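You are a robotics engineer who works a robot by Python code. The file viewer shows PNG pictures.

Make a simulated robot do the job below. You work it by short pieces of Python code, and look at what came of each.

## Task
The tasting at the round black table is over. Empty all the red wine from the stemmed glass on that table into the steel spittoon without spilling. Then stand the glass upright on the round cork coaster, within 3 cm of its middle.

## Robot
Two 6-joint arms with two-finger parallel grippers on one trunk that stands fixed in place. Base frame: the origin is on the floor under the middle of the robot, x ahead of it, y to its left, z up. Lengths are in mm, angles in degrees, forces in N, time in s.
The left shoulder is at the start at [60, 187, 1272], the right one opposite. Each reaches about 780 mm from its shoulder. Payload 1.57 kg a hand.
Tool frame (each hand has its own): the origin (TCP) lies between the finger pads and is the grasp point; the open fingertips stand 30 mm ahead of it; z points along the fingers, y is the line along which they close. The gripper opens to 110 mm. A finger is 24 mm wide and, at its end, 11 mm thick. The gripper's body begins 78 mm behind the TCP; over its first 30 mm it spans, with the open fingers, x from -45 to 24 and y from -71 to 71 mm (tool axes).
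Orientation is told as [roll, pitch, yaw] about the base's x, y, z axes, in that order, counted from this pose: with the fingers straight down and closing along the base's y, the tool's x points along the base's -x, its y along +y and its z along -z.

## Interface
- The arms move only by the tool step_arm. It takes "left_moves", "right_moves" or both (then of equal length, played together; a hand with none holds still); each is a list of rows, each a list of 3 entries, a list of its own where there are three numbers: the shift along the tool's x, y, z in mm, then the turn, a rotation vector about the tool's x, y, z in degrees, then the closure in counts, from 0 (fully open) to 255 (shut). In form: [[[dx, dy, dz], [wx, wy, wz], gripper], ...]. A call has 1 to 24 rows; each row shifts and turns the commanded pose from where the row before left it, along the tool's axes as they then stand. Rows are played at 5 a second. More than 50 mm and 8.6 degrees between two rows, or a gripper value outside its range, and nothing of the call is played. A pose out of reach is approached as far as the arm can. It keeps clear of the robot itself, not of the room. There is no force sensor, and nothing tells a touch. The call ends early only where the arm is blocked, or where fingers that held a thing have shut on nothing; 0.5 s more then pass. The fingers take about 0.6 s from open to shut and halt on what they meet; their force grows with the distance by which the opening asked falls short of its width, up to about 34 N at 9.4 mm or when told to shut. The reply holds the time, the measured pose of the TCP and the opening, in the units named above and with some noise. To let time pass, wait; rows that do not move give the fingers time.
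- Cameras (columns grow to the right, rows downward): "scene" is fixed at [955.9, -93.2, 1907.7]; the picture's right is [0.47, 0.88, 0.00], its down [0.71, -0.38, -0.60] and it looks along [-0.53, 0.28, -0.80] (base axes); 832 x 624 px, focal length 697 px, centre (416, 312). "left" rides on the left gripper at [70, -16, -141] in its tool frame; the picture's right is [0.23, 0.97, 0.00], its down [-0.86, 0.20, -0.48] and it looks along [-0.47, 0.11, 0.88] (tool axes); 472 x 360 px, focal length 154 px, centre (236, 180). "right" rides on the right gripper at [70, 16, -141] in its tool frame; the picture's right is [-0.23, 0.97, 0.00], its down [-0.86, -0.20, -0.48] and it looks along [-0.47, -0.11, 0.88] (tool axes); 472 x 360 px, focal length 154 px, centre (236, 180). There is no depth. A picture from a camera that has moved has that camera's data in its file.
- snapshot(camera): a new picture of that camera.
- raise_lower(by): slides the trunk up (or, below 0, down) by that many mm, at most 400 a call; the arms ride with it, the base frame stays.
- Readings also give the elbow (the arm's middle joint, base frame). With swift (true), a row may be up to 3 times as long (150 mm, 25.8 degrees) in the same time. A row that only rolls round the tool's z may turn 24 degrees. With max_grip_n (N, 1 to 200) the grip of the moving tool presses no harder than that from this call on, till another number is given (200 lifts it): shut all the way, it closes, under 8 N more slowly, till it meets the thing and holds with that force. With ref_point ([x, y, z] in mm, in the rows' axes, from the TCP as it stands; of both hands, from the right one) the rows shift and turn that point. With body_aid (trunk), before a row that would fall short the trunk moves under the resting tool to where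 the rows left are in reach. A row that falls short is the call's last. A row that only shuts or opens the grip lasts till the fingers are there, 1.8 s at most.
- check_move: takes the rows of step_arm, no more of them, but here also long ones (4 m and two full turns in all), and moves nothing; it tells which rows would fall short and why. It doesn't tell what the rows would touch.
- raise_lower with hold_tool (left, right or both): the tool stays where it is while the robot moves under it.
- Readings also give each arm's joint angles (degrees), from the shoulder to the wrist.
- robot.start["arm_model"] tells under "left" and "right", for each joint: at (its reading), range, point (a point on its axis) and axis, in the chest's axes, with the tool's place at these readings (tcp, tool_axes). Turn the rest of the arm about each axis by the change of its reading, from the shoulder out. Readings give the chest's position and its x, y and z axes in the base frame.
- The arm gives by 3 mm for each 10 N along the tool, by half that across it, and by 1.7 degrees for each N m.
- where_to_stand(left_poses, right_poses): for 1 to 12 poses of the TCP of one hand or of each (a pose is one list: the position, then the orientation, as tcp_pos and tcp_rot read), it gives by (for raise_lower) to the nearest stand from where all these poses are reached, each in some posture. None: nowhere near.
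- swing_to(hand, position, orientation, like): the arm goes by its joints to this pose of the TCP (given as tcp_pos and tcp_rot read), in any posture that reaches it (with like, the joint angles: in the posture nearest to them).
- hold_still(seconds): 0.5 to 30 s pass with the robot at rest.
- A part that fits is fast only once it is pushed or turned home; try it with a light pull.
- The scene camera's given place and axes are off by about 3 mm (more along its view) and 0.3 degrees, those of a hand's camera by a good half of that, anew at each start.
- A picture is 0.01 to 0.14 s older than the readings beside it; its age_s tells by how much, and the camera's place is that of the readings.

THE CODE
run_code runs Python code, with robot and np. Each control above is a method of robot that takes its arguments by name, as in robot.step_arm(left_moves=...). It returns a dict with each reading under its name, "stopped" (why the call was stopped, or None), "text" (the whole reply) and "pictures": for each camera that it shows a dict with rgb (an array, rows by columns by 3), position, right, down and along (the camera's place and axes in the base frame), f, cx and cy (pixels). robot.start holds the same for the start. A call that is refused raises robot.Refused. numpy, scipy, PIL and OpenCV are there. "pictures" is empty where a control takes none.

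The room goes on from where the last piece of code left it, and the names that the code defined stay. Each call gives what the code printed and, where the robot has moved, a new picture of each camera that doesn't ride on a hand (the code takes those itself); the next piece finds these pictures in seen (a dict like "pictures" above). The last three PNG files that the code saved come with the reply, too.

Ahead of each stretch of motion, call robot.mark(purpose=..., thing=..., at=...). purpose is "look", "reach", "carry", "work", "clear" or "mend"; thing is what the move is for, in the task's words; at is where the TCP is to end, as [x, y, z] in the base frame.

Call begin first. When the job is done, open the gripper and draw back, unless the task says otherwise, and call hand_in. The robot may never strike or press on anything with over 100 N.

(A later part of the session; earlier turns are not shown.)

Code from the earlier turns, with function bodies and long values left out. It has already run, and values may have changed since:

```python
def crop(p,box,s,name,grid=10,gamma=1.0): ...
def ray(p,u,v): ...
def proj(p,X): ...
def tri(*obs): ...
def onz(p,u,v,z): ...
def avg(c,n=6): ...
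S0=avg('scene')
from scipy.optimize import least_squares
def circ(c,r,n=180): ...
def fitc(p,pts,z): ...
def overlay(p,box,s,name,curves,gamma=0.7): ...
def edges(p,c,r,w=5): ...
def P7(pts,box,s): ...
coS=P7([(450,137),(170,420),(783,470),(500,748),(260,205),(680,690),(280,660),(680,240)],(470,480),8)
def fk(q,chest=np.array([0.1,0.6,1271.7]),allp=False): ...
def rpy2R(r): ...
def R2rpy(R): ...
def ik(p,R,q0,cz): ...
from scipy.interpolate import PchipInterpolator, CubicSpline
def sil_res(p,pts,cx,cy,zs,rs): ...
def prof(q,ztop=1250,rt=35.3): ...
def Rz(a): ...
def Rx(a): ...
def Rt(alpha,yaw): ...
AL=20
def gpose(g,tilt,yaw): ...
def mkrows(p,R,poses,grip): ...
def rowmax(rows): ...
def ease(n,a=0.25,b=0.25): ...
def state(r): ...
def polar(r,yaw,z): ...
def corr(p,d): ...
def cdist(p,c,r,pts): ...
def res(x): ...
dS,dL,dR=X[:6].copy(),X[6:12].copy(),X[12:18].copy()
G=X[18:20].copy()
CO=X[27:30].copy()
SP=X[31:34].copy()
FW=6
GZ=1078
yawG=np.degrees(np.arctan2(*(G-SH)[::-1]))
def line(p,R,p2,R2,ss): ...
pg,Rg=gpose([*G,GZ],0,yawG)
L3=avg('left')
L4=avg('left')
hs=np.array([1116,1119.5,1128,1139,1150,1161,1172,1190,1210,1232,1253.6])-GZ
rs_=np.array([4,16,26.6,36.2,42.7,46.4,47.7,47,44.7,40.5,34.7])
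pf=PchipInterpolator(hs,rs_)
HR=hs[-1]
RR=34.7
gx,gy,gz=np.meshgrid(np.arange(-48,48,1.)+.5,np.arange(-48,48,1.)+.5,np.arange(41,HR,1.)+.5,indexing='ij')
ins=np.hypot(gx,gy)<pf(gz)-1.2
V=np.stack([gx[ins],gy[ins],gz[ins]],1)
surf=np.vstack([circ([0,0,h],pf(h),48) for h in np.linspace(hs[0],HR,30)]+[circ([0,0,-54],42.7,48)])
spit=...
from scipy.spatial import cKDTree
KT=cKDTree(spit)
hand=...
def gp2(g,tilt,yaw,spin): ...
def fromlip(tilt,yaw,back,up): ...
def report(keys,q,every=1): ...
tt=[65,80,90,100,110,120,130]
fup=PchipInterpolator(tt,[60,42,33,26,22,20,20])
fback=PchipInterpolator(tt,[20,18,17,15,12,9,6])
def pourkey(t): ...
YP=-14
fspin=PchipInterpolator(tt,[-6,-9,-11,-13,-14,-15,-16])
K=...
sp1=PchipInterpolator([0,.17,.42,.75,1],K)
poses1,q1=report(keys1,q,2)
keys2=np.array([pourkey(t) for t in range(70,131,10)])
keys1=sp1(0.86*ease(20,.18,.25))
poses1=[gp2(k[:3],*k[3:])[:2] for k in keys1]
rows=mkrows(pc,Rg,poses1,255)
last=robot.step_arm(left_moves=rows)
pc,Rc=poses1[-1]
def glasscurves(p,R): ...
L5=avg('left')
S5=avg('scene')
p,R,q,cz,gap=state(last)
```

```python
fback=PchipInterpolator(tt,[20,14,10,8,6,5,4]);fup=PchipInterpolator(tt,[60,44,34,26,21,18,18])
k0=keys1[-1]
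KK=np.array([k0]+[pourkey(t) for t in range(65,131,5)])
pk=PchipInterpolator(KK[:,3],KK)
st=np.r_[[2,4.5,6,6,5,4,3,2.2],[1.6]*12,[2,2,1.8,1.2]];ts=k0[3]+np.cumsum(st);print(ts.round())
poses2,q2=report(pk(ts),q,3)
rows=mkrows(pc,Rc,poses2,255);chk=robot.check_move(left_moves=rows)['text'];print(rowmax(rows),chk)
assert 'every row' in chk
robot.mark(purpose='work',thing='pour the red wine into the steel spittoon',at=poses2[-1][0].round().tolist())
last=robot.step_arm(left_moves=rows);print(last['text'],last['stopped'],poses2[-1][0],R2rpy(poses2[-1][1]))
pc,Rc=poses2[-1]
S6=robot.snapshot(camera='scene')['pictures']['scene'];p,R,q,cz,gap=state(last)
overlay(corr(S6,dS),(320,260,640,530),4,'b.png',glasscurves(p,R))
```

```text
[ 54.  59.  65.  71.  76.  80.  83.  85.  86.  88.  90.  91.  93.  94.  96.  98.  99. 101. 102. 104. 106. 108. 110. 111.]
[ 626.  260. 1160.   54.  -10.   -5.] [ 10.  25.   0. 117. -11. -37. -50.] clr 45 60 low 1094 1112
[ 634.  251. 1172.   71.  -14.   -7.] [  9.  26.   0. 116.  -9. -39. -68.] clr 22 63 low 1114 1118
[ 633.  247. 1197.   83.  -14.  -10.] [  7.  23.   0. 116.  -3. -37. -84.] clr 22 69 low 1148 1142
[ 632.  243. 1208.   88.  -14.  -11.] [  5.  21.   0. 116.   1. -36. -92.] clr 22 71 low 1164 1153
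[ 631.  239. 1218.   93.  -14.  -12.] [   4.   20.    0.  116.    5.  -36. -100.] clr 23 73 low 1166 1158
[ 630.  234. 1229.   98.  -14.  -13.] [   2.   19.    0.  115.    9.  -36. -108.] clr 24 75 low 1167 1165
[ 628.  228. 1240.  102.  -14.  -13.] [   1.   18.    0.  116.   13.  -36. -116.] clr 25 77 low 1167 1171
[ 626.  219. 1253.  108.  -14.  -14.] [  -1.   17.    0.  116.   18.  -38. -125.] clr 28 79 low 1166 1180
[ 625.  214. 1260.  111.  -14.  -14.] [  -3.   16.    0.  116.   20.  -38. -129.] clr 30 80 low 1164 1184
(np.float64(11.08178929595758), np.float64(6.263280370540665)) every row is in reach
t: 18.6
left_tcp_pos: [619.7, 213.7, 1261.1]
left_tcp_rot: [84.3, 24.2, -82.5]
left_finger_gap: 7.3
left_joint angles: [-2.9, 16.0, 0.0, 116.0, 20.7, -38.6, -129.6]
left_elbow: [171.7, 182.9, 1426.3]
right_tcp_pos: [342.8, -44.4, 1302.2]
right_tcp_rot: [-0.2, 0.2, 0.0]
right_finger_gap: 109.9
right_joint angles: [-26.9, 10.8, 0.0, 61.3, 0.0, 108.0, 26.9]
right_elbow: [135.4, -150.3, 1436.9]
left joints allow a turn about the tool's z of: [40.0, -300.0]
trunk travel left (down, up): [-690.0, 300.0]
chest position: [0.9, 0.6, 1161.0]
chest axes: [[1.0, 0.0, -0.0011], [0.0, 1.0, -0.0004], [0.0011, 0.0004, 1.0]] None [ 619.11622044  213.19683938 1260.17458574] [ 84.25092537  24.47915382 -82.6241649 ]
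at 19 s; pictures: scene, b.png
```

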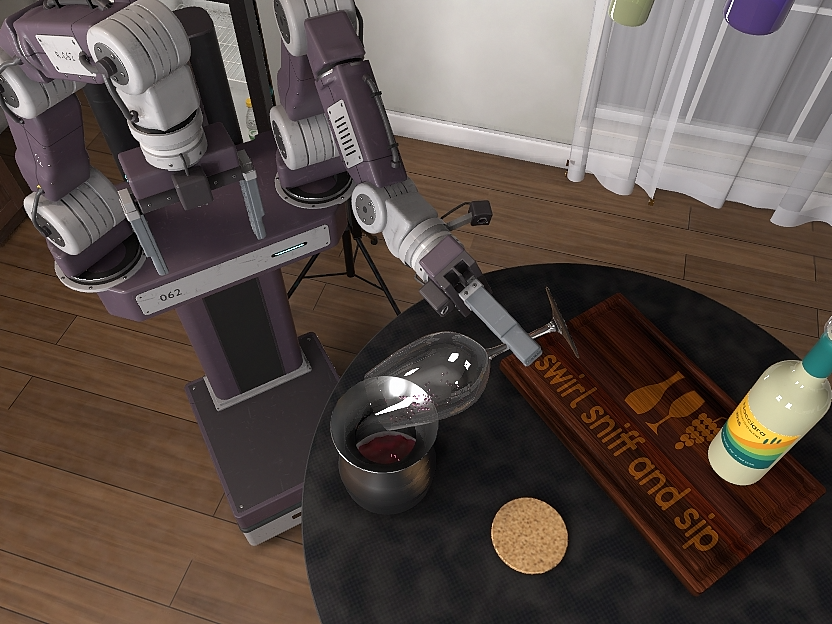

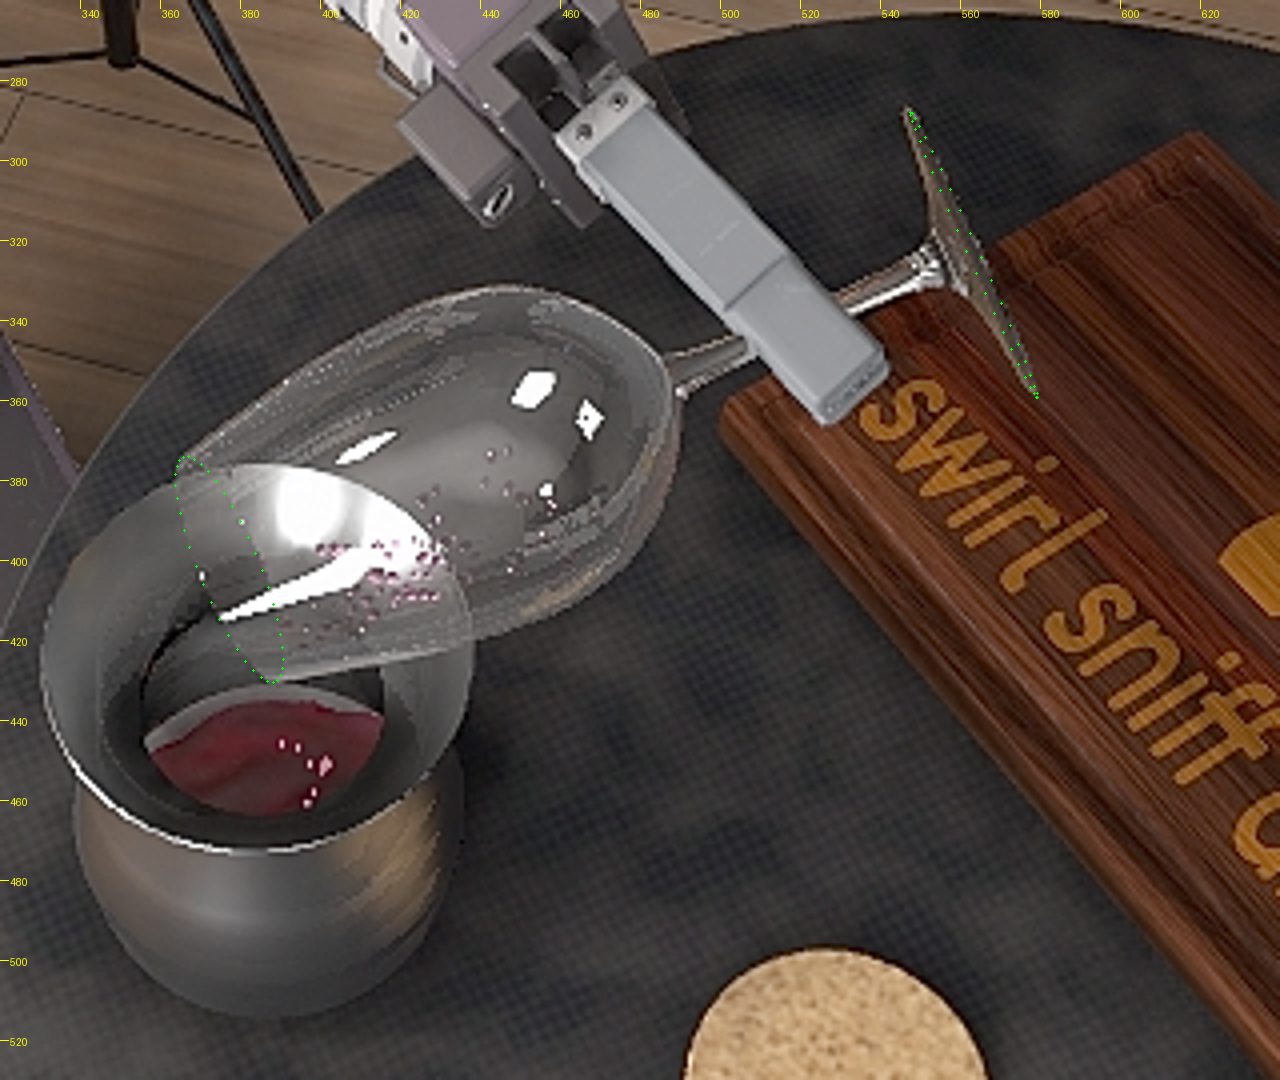

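```python
ts3=ts[-1]+(129-ts[-1])*ease(7,.3,.4)
poses3,q3=report(pk(ts3),q,3)
rows=mkrows(pc,Rc,poses3,255);chk=robot.check_move(left_moves=rows)['text'];print(rowmax(rows),chk)
assert 'every row' in chk
robot.mark(purpose='work',thing='drain the last red wine into the steel spittoon',at=poses3[-1][0].round().tolist())
last=robot.step_arm(left_moves=rows);pc,Rc=poses3[-1]
crop(robot.snapshot(camera='scene')['pictures']['scene'],(310,270,530,490),5,'a.png',grid=20,gamma=.7)
last=robot.hold_still(seconds=2.5);print(last['text'],last['stopped'],pc,R2rpy(Rc))
S7=avg('scene',3);p,R,q,cz,gap=state(last)
overlay(corr(S7,dS),(310,270,530,490),5,'b.png',glasscurves(p,R))
```

```text
[ 625.  213. 1262.  112.  -14.  -14.] [  -3.   16.    0.  116.   21.  -39. -131.] clr 30 81 low 1164 1186
[ 619.  191. 1286.  123.  -14.  -15.] [  -8.   15.    0.  116.   28.  -43. -147.] clr 38 87 low 1162 1204
[ 616.  177. 1299.  129.  -14.  -16.] [ -11.   14.    0.  115.   32.  -45. -156.] clr 44 92 low 1162 1214
(np.float64(12.349789633835874), np.float64(3.9700343827226483)) every row is in reach
t: 25.9
left_tcp_pos: [608.7, 175.8, 1300.6]
left_tcp_rot: [91.4, 41.5, -78.0]
left_finger_gap: 7.3
left_joint angles: [-10.8, 13.8, 0.0, 115.9, 31.6, -45.5, -155.3]
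left_elbow: [159.7, 169.8, 1432.7]
right_tcp_pos: [342.8, -44.5, 1302.2]
right_tcp_rot: [-0.2, 0.2, 0.0]
right_finger_gap: 109.9
right_joint angles: [-26.9, 10.8, 0.0, 61.3, 0.0, 108.0, 26.9]
right_elbow: [135.4, -150.3, 1436.9]
trunk travel left (down, up): [-690.0, 300.0]
chest position: [1.0, 0.5, 1160.9]
chest axes: [[1.0, 0.0, -0.0011], [0.0, 1.0, -0.0003], [0.0011, 0.0003, 1.0]] None [ 609.77078898  175.52448814 1299.13268032] [ 91.16304263  41.61990557 -77.89567071]
at 26 s; pictures: scene, a.png, b.png
```

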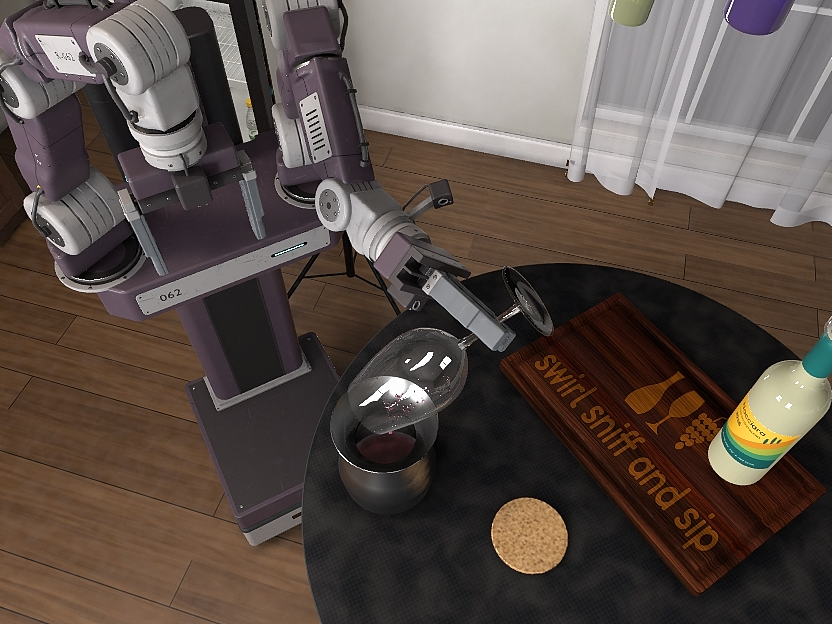

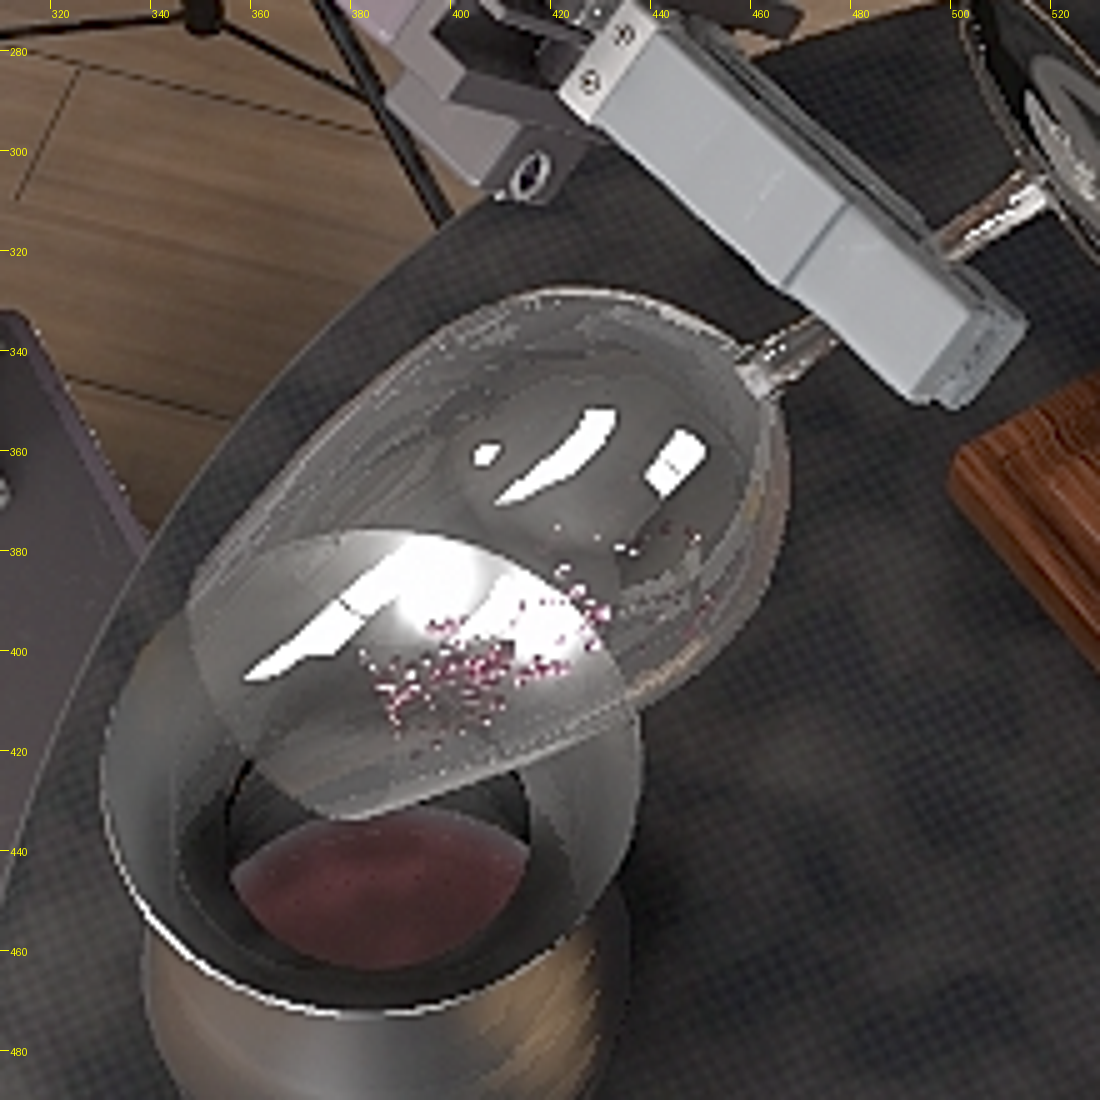

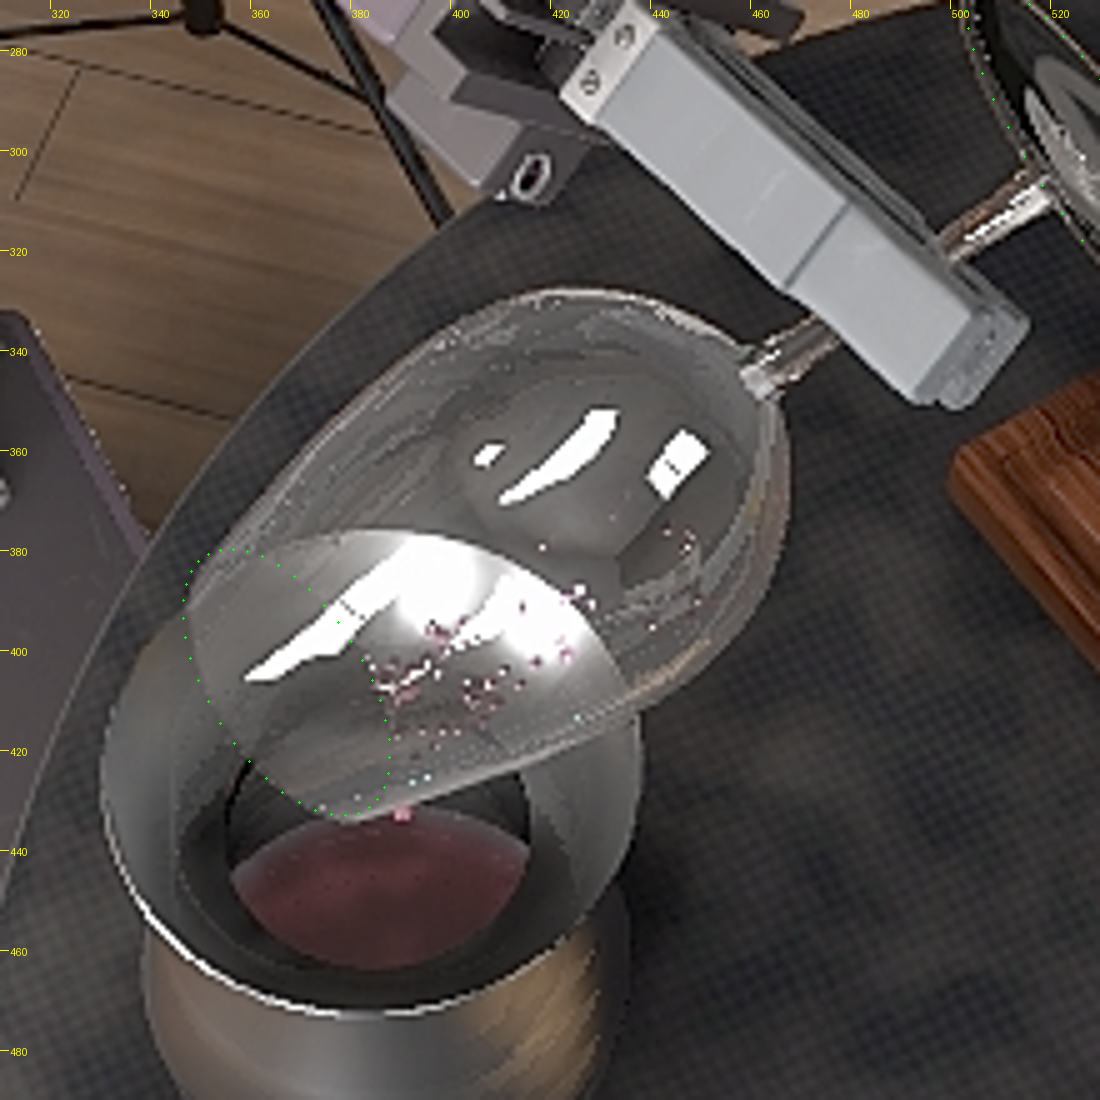

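```python
last=robot.hold_still(seconds=3);p,R,q,cz,gap=state(last)
crop(avg('scene',3),(310,270,530,490),5,'a.png',grid=20,gamma=.7)
YC=-17;FH=GZ-1024.0
K=np.array([pourkey(129),pourkey(110)+[0,0,4,0,0,0],pourkey(90)+[0,0,10,0,0,0],[648,246,1185,68,-14,-6],[685,226,1145,38,-15,-3],[728,198,1104,10,-16.5,0],[749,186.5,CO[2]+FH+26,0,YC,0],[*CO[:2],CO[2]+FH+14,0,YC,0]])
sp4=PchipInterpolator([0,19,39,61,91,120,142,150],K)
keys4=sp4(150*ease(24,.12,.2))
poses4,q4=report(keys4,q,2)
rows=mkrows(pc,Rc,poses4,255);chk=robot.check_move(left_moves=rows)['text'];print(rowmax(rows),chk)
```

```text
[ 616.  180. 1297.  128.  -14.  -16.] [ -10.   14.    0.  115.   31.  -45. -154.] clr 43 91 low 1162 1213
[ 622.  203. 1276.  117.  -14.  -15.] [  -5.   15.    0.  115.   25.  -40. -140.] clr 36 85 low 1164 1197
[ 628.  228. 1247.  103.  -14.  -13.] [   1.   17.    0.  115.   13.  -35. -116.] clr 32 80 low 1174 1178
[ 633.  242. 1218.   88.  -14.  -11.] [  5.  20.   0. 115.   1. -34. -92.] clr 33 72 low 1173 1163
[ 644.  246. 1192.   73.  -14.   -7.] [  7.  25.   0. 113.  -6. -36. -71.] clr 37 57 low 1136 1137
[ 659.  242. 1171.   58.  -14.   -5.] [  8.  29.   0. 108. -14. -34. -51.] clr 44 42 low 1106 1120
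[ 678.  230. 1152.   43.  -15.   -3.] [  8.  34.   0. 102. -22. -31. -29.] clr 53 29 low 1083 1110
[ 700.  217. 1131.   28.  -16.   -2.] [  8.  39.   0.  95. -32. -29.  -5.] clr 63 27 low 1063 1086
[ 723.  201. 1110.   13.  -16.   -0.] [  8.  46.   0.  86. -43. -28.  19.] clr 77 25 low 1048 1067
[ 740.  191. 1090.    4.  -17.    0.] [  8.  52.   0.  78. -53. -29.  37.] clr 88 28 low 1034 1052
[ 749.  186. 1074.    0.  -17.    0.] [  8.  56.   0.  73. -55. -29.  43.] clr 93 30 low 1020 1037
[ 751.  185. 1064.    0.  -17.    0.] [  8.  58.   0.  73. -54. -29.  41.] clr 93 31 low 1010 1028
[ 751.  185. 1063.    0.  -17.    0.] [  8.  58.   0.  72. -54. -30.  41.] clr 92 31 low 1009 1027
(np.float64(20.01678608068738), np.float64(7.973403476558802)) every row is in reach
at 29 s; pictures: scene, a.png
```

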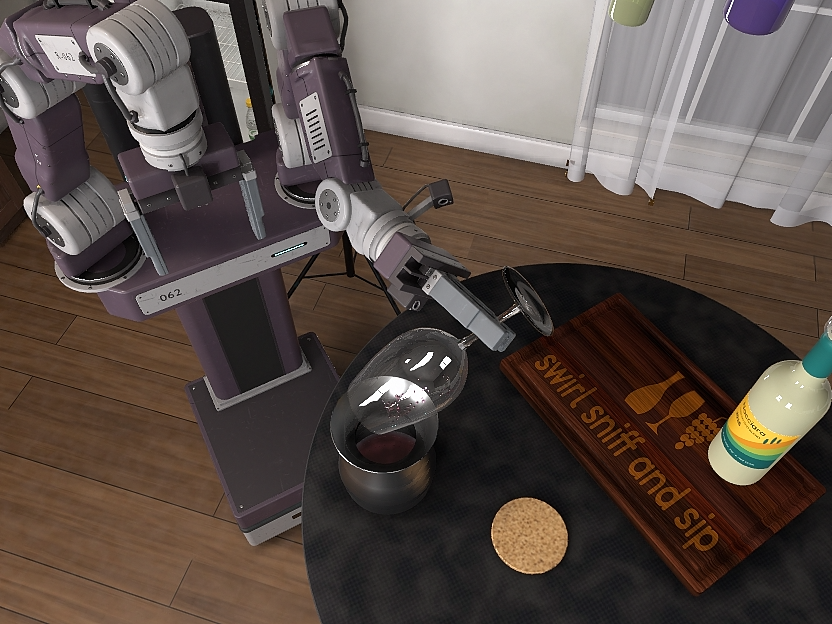

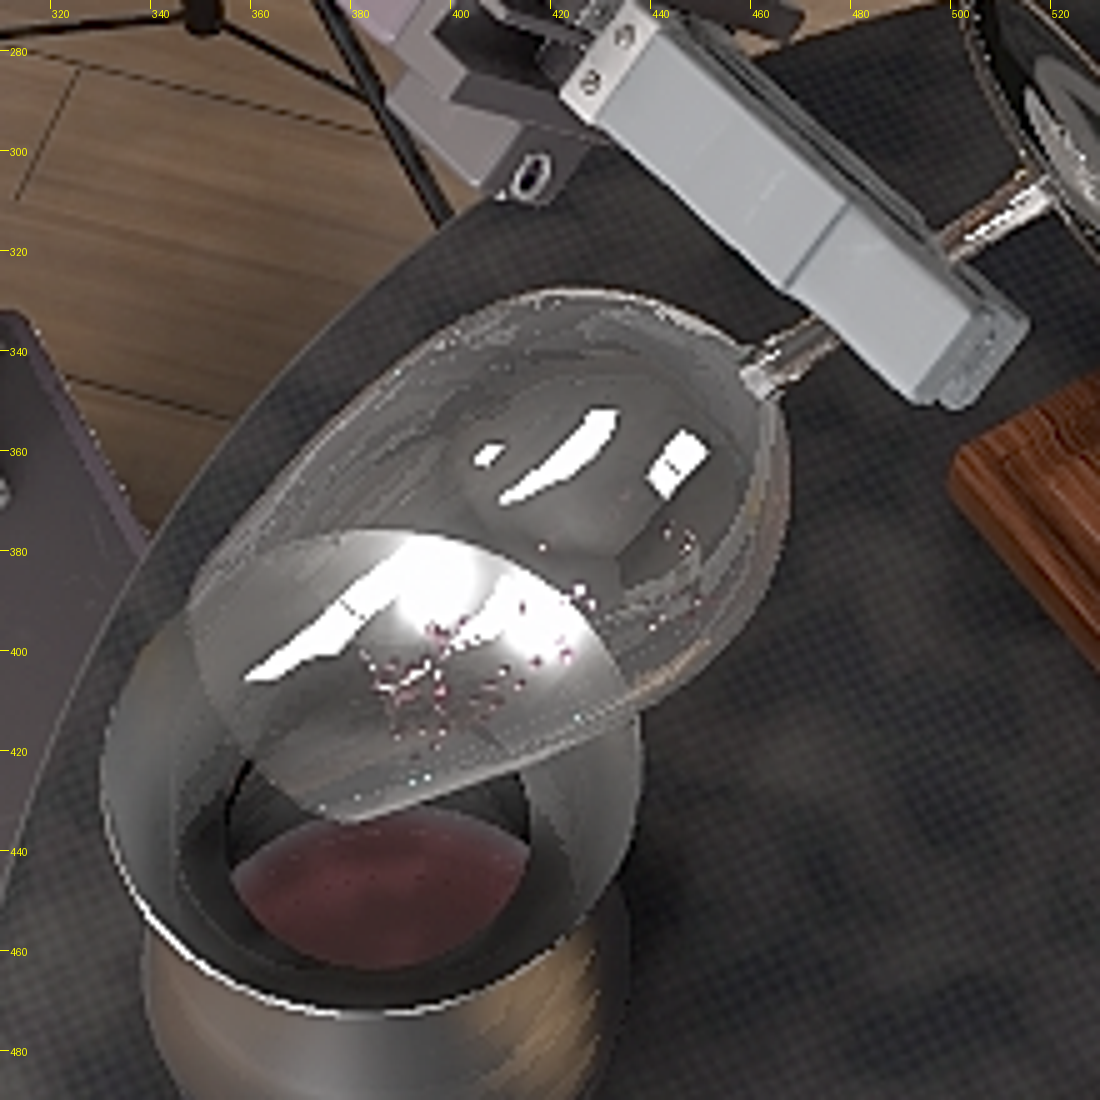

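```python
YC=-18.5
K=np.array([pourkey(129),pourkey(110)+[0,0,4,0,0,0],pourkey(90)+[0,0,10,0,0,0],[648,251,1185,68,-14.5,-6],[685,236,1145,38,-16,-3],[728,204,1104,10,-18,0],[749,187,CO[2]+FH+26,0,YC,0],[*CO[:2],CO[2]+FH+14,0,YC,0]])
sp4=PchipInterpolator([0,19,39,61,91,120,142,150],K)
keys4=sp4(150*ease(24,.12,.2))
poses4,q4=report(keys4,q,4)
rows=mkrows(pc,Rc,poses4,255);chk=robot.check_move(left_moves=rows)['text'];print(rowmax(rows),chk)
assert 'every row' in chk
pfin,Rfin,_=gp2([*CO[:2],CO[2]+FH],0,YC,0)
robot.mark(purpose='carry',thing='stemmed glass to the round cork coaster',at=pfin.round().tolist())
last=robot.step_arm(left_moves=rows);pc,Rc=poses4[-1];print(last['text'],last['stopped'],pc,R2rpy(Rc))
L8=avg('left');S8=avg('scene');p,R,q,cz,gap=state(last)
overlay(corr(L8,dL),(170,60,330,190),8,'a.png',glasscurves(p,R)+[circ(CO,50.4,60)])
overlay(corr(S8,dS),(430,400,650,600),5,'b.png',glasscurves(p,R))
```

```text
[ 616.  180. 1297.  128.  -14.  -16.] [ -10.   14.    0.  115.   31.  -45. -154.] clr 43 91 low 1162 1213
[ 628.  228. 1247.  103.  -14.  -13.] [   1.   17.    0.  115.   14.  -35. -116.] clr 32 79 low 1174 1178
[ 644.  250. 1192.   73.  -14.   -7.] [  8.  25.   0. 113.  -9. -36. -70.] clr 38 62 low 1136 1137
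[ 678.  240. 1152.   43.  -16.   -3.] [ 10.  34.   0. 101. -28. -31. -25.] clr 57 39 low 1083 1110
[ 723.  208. 1110.   13.  -18.   -0.] [ 10.  47.   0.  85. -49. -29.  23.] clr 81 34 low 1048 1067
[ 749.  187. 1074.    0.  -18.    0.] [  9.  57.   0.  72. -59. -30.  46.] clr 93 34 low 1020 1037
[ 751.  185. 1063.    0.  -18.    0.] [  9.  58.   0.  71. -58. -31.  44.] clr 93 33 low 1009 1027
(np.float64(20.01678608068738), np.float64(7.9658779177187995)) every row is in reach
t: 34.8
left_tcp_pos: [745.0, 185.8, 1067.1]
left_tcp_rot: [0.0, -70.3, -18.3]
left_finger_gap: 7.3
left_joint angles: [8.5, 57.1, 0.0, 73.2, -55.8, -31.0, 41.9]
left_elbow: [314.7, 223.9, 1285.1]
right_tcp_pos: [342.7, -43.9, 1301.4]
right_tcp_rot: [-0.2, 0.2, 0.0]
right_finger_gap: 109.9
right_joint angles: [-27.0, 10.6, 0.0, 61.5, 0.0, 108.0, 27.0]
right_elbow: [133.4, -151.7, 1435.1]
left joints allow a turn about the tool's z of: [210.0, -130.0]
trunk travel left (down, up): [-690.0, 300.0]
chest position: [2.9, 0.4, 1160.7]
chest axes: [[1.0, 0.0, -0.0018], [0.0, 1.0, -0.0006], [0.0018, 0.0006, 1.0]] None [ 745.88929566  187.19920591 1065.16953497] [ -0.  -70.  -18.5]
at 35 s; pictures: scene, a.png, b.png
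```

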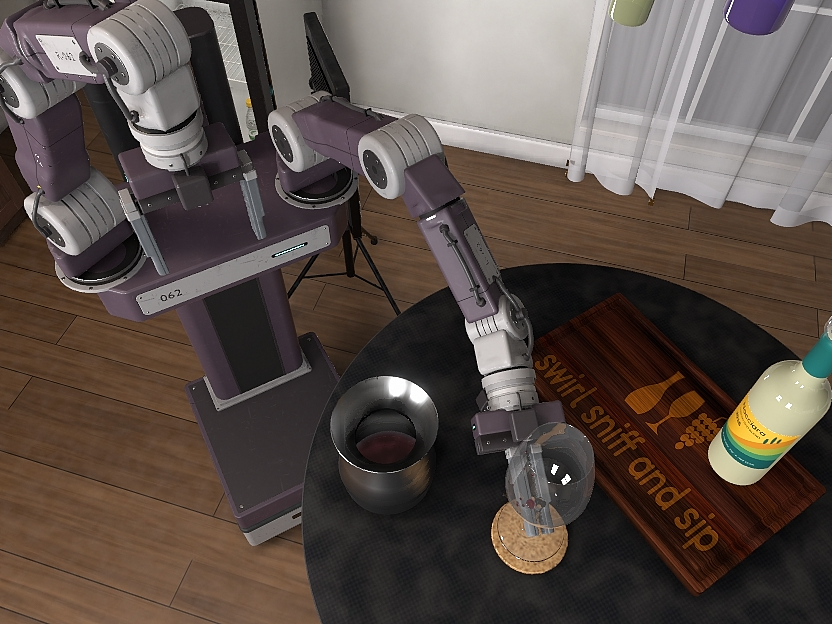

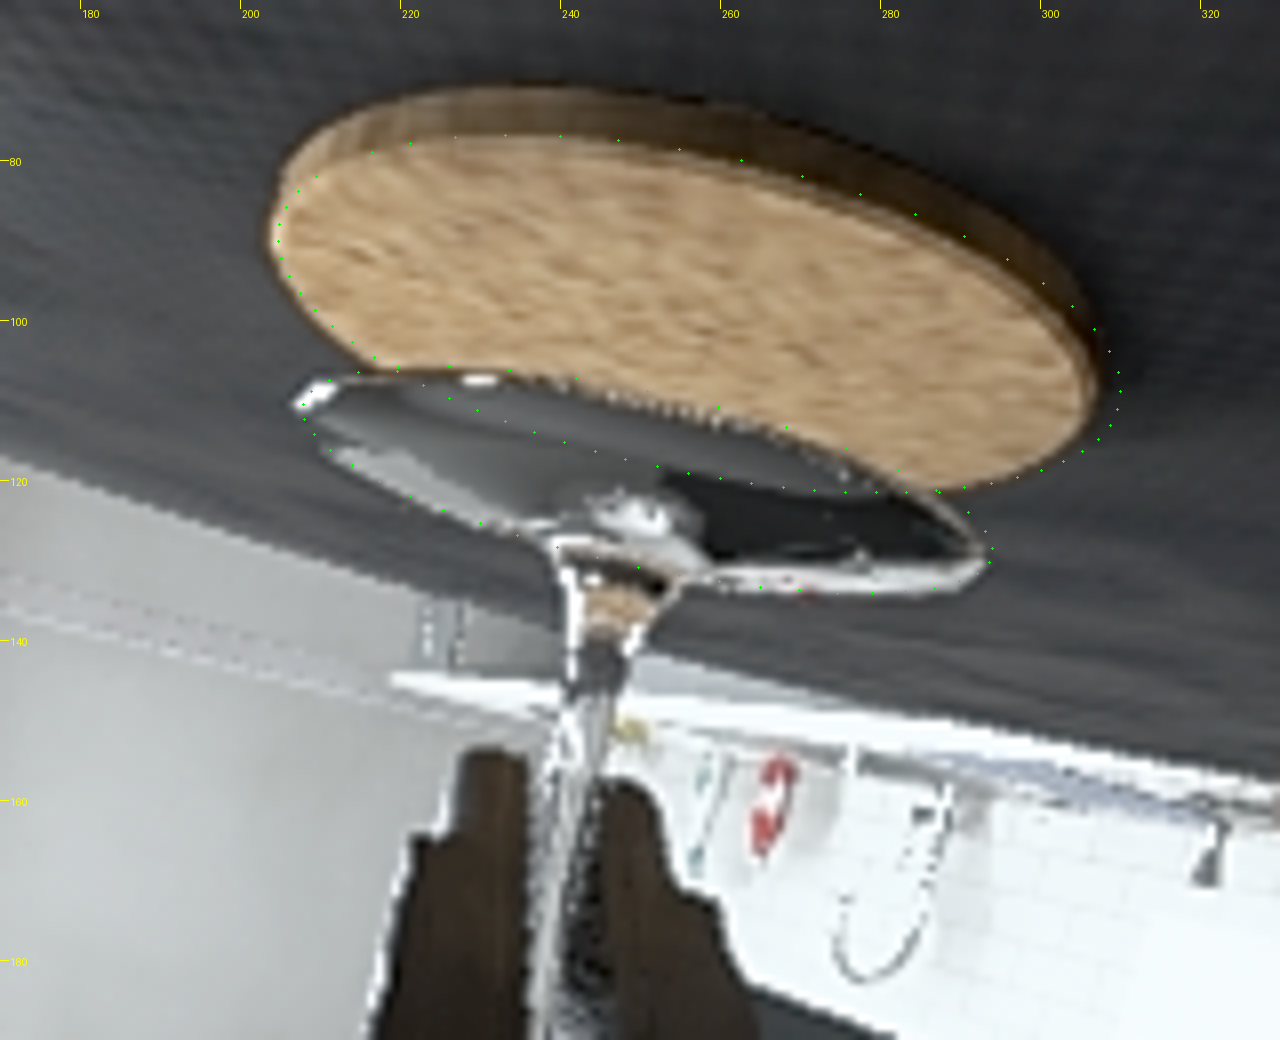

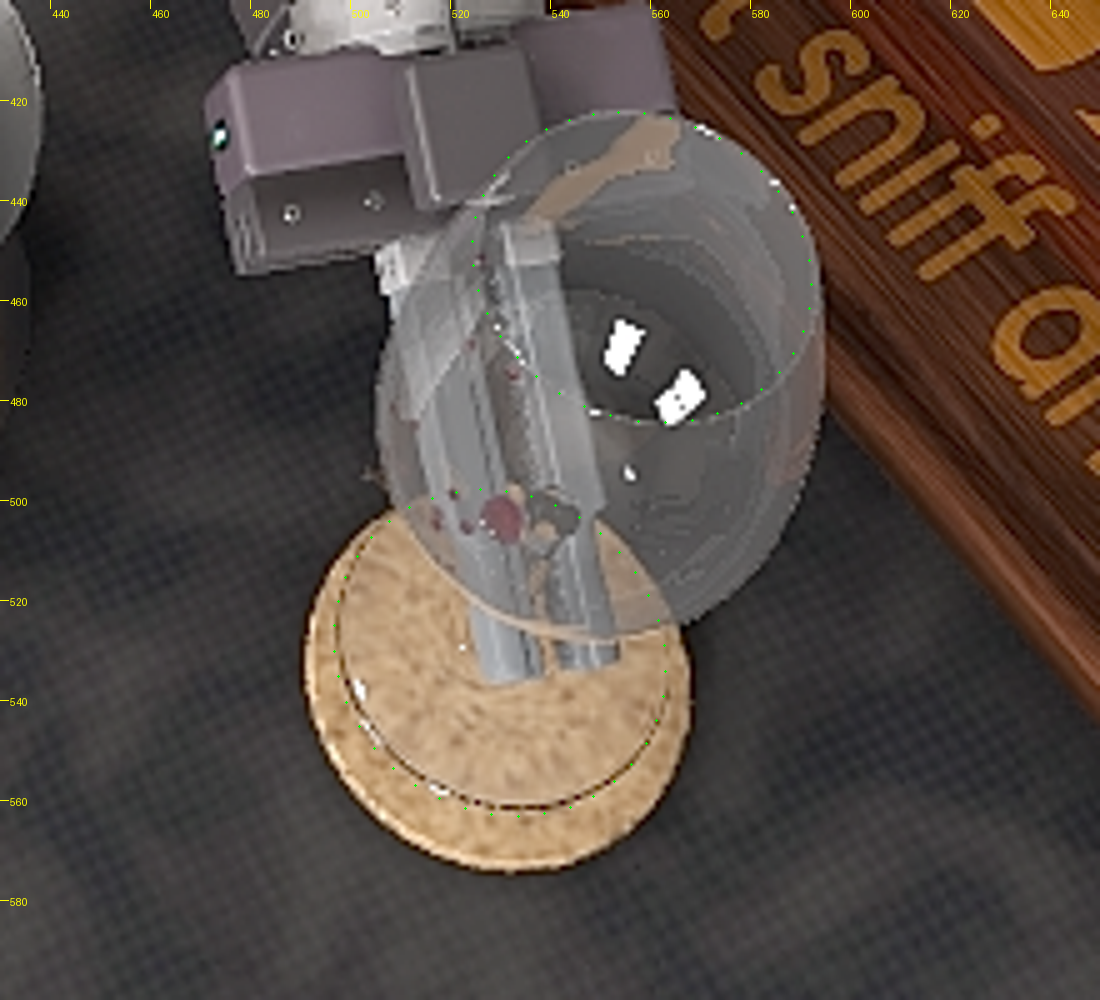

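```python
co8=P7([(270,240),(310,178),(400,147),(505,138),(620,144),(740,166),(860,205),(960,248),(1040,302),(1096,385),(1065,448),(1000,481),(330,335),(290,290)],(170,60),8)
ft8=P7([(294,404),(340,379),(420,372),(520,376),(620,392),(720,413),(820,447),(920,490),(985,555),(940,590),(850,596),(330,457),(420,503)],(170,60),8)
ftS=P7([(337,630),(375,735),(440,790),(520,808),(600,789),(665,690),(360,548)],(430,400),5)
rmS=P7([(705,130),(775,182),(812,270),(778,372),(690,421),(595,412),(522,360),(498,327),(473,240),(505,163),(620,112)],(430,400),5)
l8=corr(L8,dL);s8=corr(S8,dS)
a=least_squares(lambda c:np.r_[cdist(l8,c[:3],c[3],co8),cdist(s8,c[:3],c[3],coS)],[*CO,50.4]);print('coaster',a.x.round(1),a.fun.std())
b=least_squares(lambda c:np.r_[cdist(l8,c[:3],c[3],ft8),cdist(s8,c[:3],c[3],ftS)],[*CO[:2],1011,42.7]);print('foot',b.x.round(1),b.fun.std())
print('rim',fitc(s8,rmS,b.x[2]+228.2))
print(L3['position'],L4['position'],L8['position'])
```

```text
coaster [751.2 184.1 995.5  50. ] 0.4659563592259134
foot [ 749.4  184.1 1013.2   42.4] 0.5438819610706237
rim (array([749.8, 184.3,  34.6]), np.float64(0.27))
[ 433.   288.9 1062.5] [ 433.7  288.6 1062.4] [ 591.5  217.9 1048.7]
at 35 s; pictures: none, as the robot has not moved
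```

```python
pt=pc+np.array([1.6,0,-16.4])
poses5=line(pc,Rc,pt,Rc,[.25,.55,.78,.92,1.0])
last=robot.step_arm(left_moves=mkrows(pc,Rc,poses5,255));pc=pt;print(last['text'],last['stopped'],pc)
L9=avg('left');S9=avg('scene');p,R,q,cz,gap=state(last);print(L9['position'])
crop(L9,(170,60,330,190),8,'a.png',gamma=.7)
crop(S9,(430,400,650,600),5,'b.png',gamma=.7,grid=20)
```

```text
t: 36.1
left_tcp_pos: [746.7, 186.2, 1051.2]
left_tcp_rot: [0.0, -70.3, -18.2]
left_finger_gap: 7.3
left_joint angles: [8.6, 59.8, 0.0, 71.8, -54.3, -31.7, 40.0]
left_elbow: [321.4, 227.7, 1275.6]
right_tcp_pos: [342.6, -43.8, 1301.5]
right_tcp_rot: [-0.2, 0.2, 0.0]
right_finger_gap: 109.9
right_joint angles: [-27.0, 10.6, 0.0, 61.5, 0.0, 107.9, 27.0]
right_elbow: [133.4, -151.7, 1435.1]
left joints allow a turn about the tool's z of: [210.0, -130.0]
trunk travel left (down, up): [-690.0, 300.0]
chest position: [2.8, 0.4, 1160.8]
chest axes: [[1.0, 0.0, -0.0017], [0.0, 1.0, -0.0006], [0.0017, 0.0006, 1.0]] None [ 747.48929566  187.19920591 1048.76953497]
[ 594.7  219.9 1033.2]
at 36 s; pictures: scene, a.png, b.png
```

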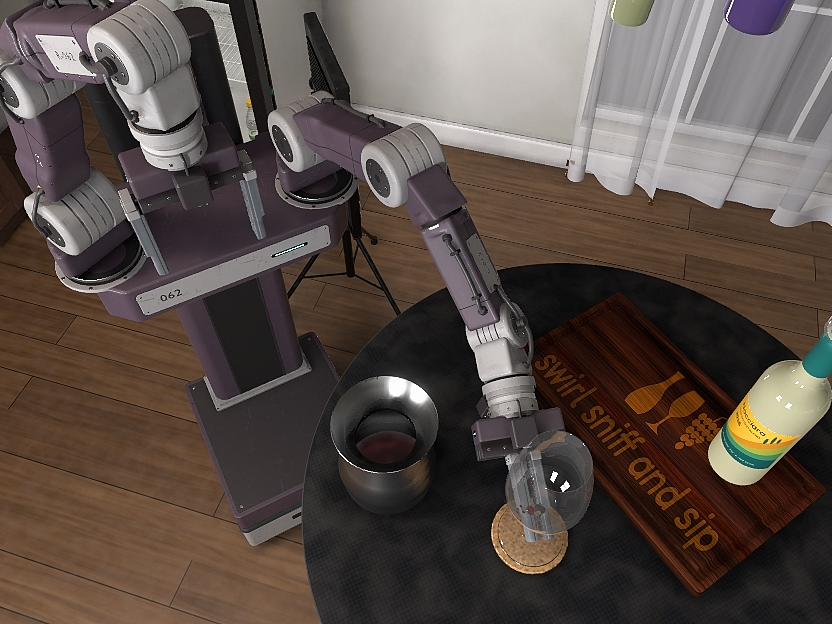

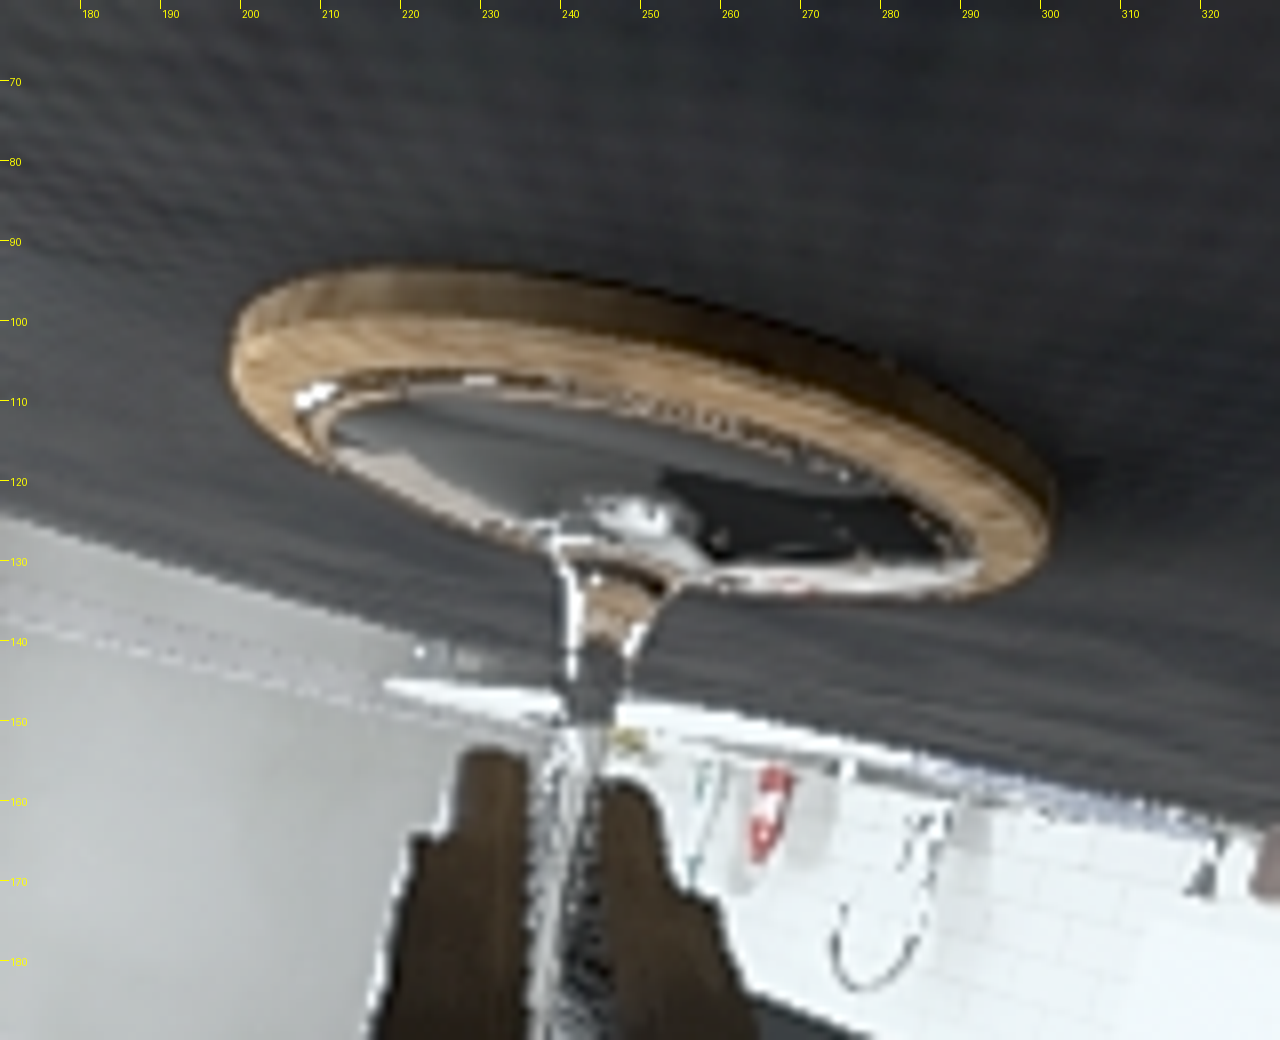

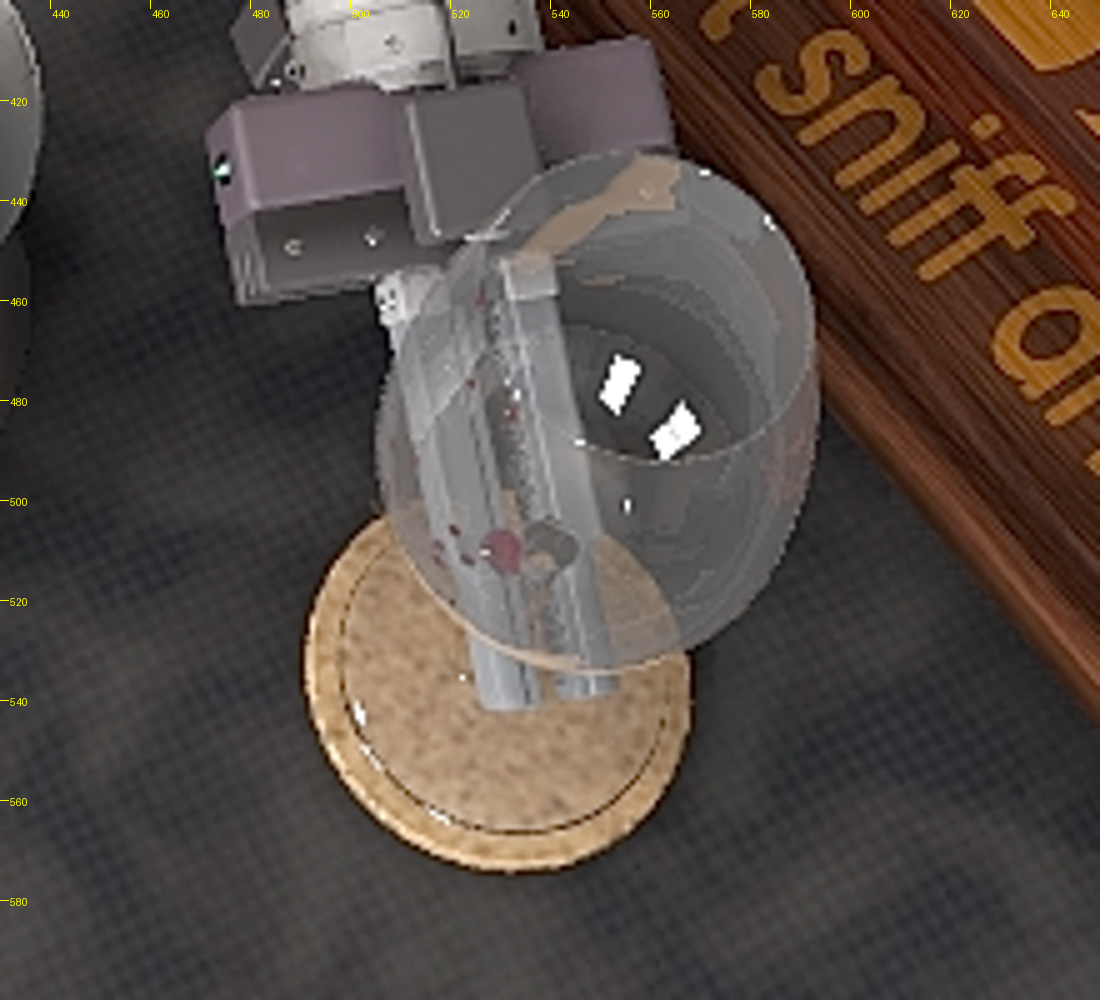

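```python
g0=pc+FW*Rc[:,2];zt=Rc[:,2]
K=np.array([[*g0,0,YC,0],[*(g0-50*zt),0,YC,0],[*(g0-100*zt+[0,3,4]),0,YC+2,0],[605,250,1125,0,-11,0]])
sp6=PchipInterpolator([0,50,100,178],K)
keys6=sp6(178*ease(10,.35,.3))
poses6=[gp2(k[:3],*k[3:])[:2] for k in keys6]
GT=cKDTree(np.array([*CO[:2],1050])+surf);qq=q;ok=True
fing=np.array([[x,y,z] for x in(-12,12) for y in(-70,-55,-30,30,55,70) for z in range(-70,31,10)])
for pp,R_ in poses6:
    qq,e=ik(pp,R_,qq,cz);H=pp+np.vstack([hand,fing])@R_.T
    c1,c2=KT.query(H)[0].min(),GT.query(H)[0].min();print(pp.round(),qq.round(),round(c1),round(c2));ok&=(c1>20 and c2>15)
rows=[[[0,0,0],[0,0,0],225],[[0,0,0],[0,0,0],150]]+mkrows(pc,Rc,poses6,[100,50]+[0]*8)
chk=robot.check_move(left_moves=rows)['text'];print(rowmax(rows),chk)
assert ok and 'every row' in chk
robot.mark(purpose='clear',thing='stemmed glass',at=poses6[-1][0].round().tolist())
last=robot.step_arm(left_moves=rows);print(last['text'],last['stopped'])
L10=avg('left');S10=avg('scene')
cur=[circ([751.2,184.1,997],42.5,40),circ([751.2,184.1,1225.3],34.7,40),circ(SP,66.4,60)]
overlay(corr(L10,dL),(0,0,472,360),3,'a.png',[])
overlay(corr(S10,dS),(290,340,670,624),4,'b.png',cur)
d=np.abs(S10['rgb'].astype(int)-S0['rgb']).clip(0,63).astype(np.uint8)*4
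crop(d,(280,230,832,624),2,'c.png',grid=50)
```

```text
[ 744.  188. 1050.] [  9.  60.   0.  72. -55. -32.  41.] 34 23
[ 734.  191. 1053.] [  9.  58.   0.  76. -54. -33.  38.] 33 28
[ 717.  197. 1060.] [ 11.  54.   0.  82. -52. -35.  35.] 33 28
[ 694.  205. 1070.] [ 12.  49.   0.  90. -51. -38.  32.] 33 27
[ 670.  215. 1081.] [ 14.  44.   0.  98. -48. -40.  29.] 37 34
[ 648.  225. 1093.] [ 15.  40.   0. 104. -47. -41.  27.] 45 45
[ 628.  235. 1106.] [ 17.  35.   0. 110. -46. -42.  26.] 47 59
[ 612.  244. 1117.] [ 18.  31.   0. 114. -45. -42.  25.] 50 72
[ 602.  249. 1125.] [ 19.  29.   0. 117. -44. -42.  25.] 52 80
[ 599.  251. 1127.] [ 19.  28.   0. 117. -44. -42.  25.] 53 83
(np.float64(27.825327653057386), np.float64(1.6791545491705047)) every row is in reach
t: 39.5
left_tcp_pos: [598.9, 250.1, 1128.9]
left_tcp_rot: [-0.1, -70.2, -10.9]
left_finger_gap: 110.3
left_joint angles: [18.6, 27.2, 0.0, 118.2, -43.9, -42.0, 24.7]
left_elbow: [215.7, 242.0, 1399.7]
right_tcp_pos: [342.6, -43.8, 1301.3]
right_tcp_rot: [-0.2, 0.2, 0.0]
right_finger_gap: 109.9
right_joint angles: [-26.9, 10.8, 0.0, 61.3, 0.0, 108.0, 26.9]
right_elbow: [135.7, -148.8, 1436.2]
left joints allow a turn about the tool's z of: [190.0, -140.0]
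trunk travel left (down, up): [-690.0, 300.0]
chest position: [0.9, 0.1, 1161.2]
chest axes: [[1.0, 0.0, -0.0011], [0.0, 1.0, -0.0006], [0.0011, 0.0006, 1.0]] None
at 39 s; pictures: scene, a.png, b.png, c.png
```

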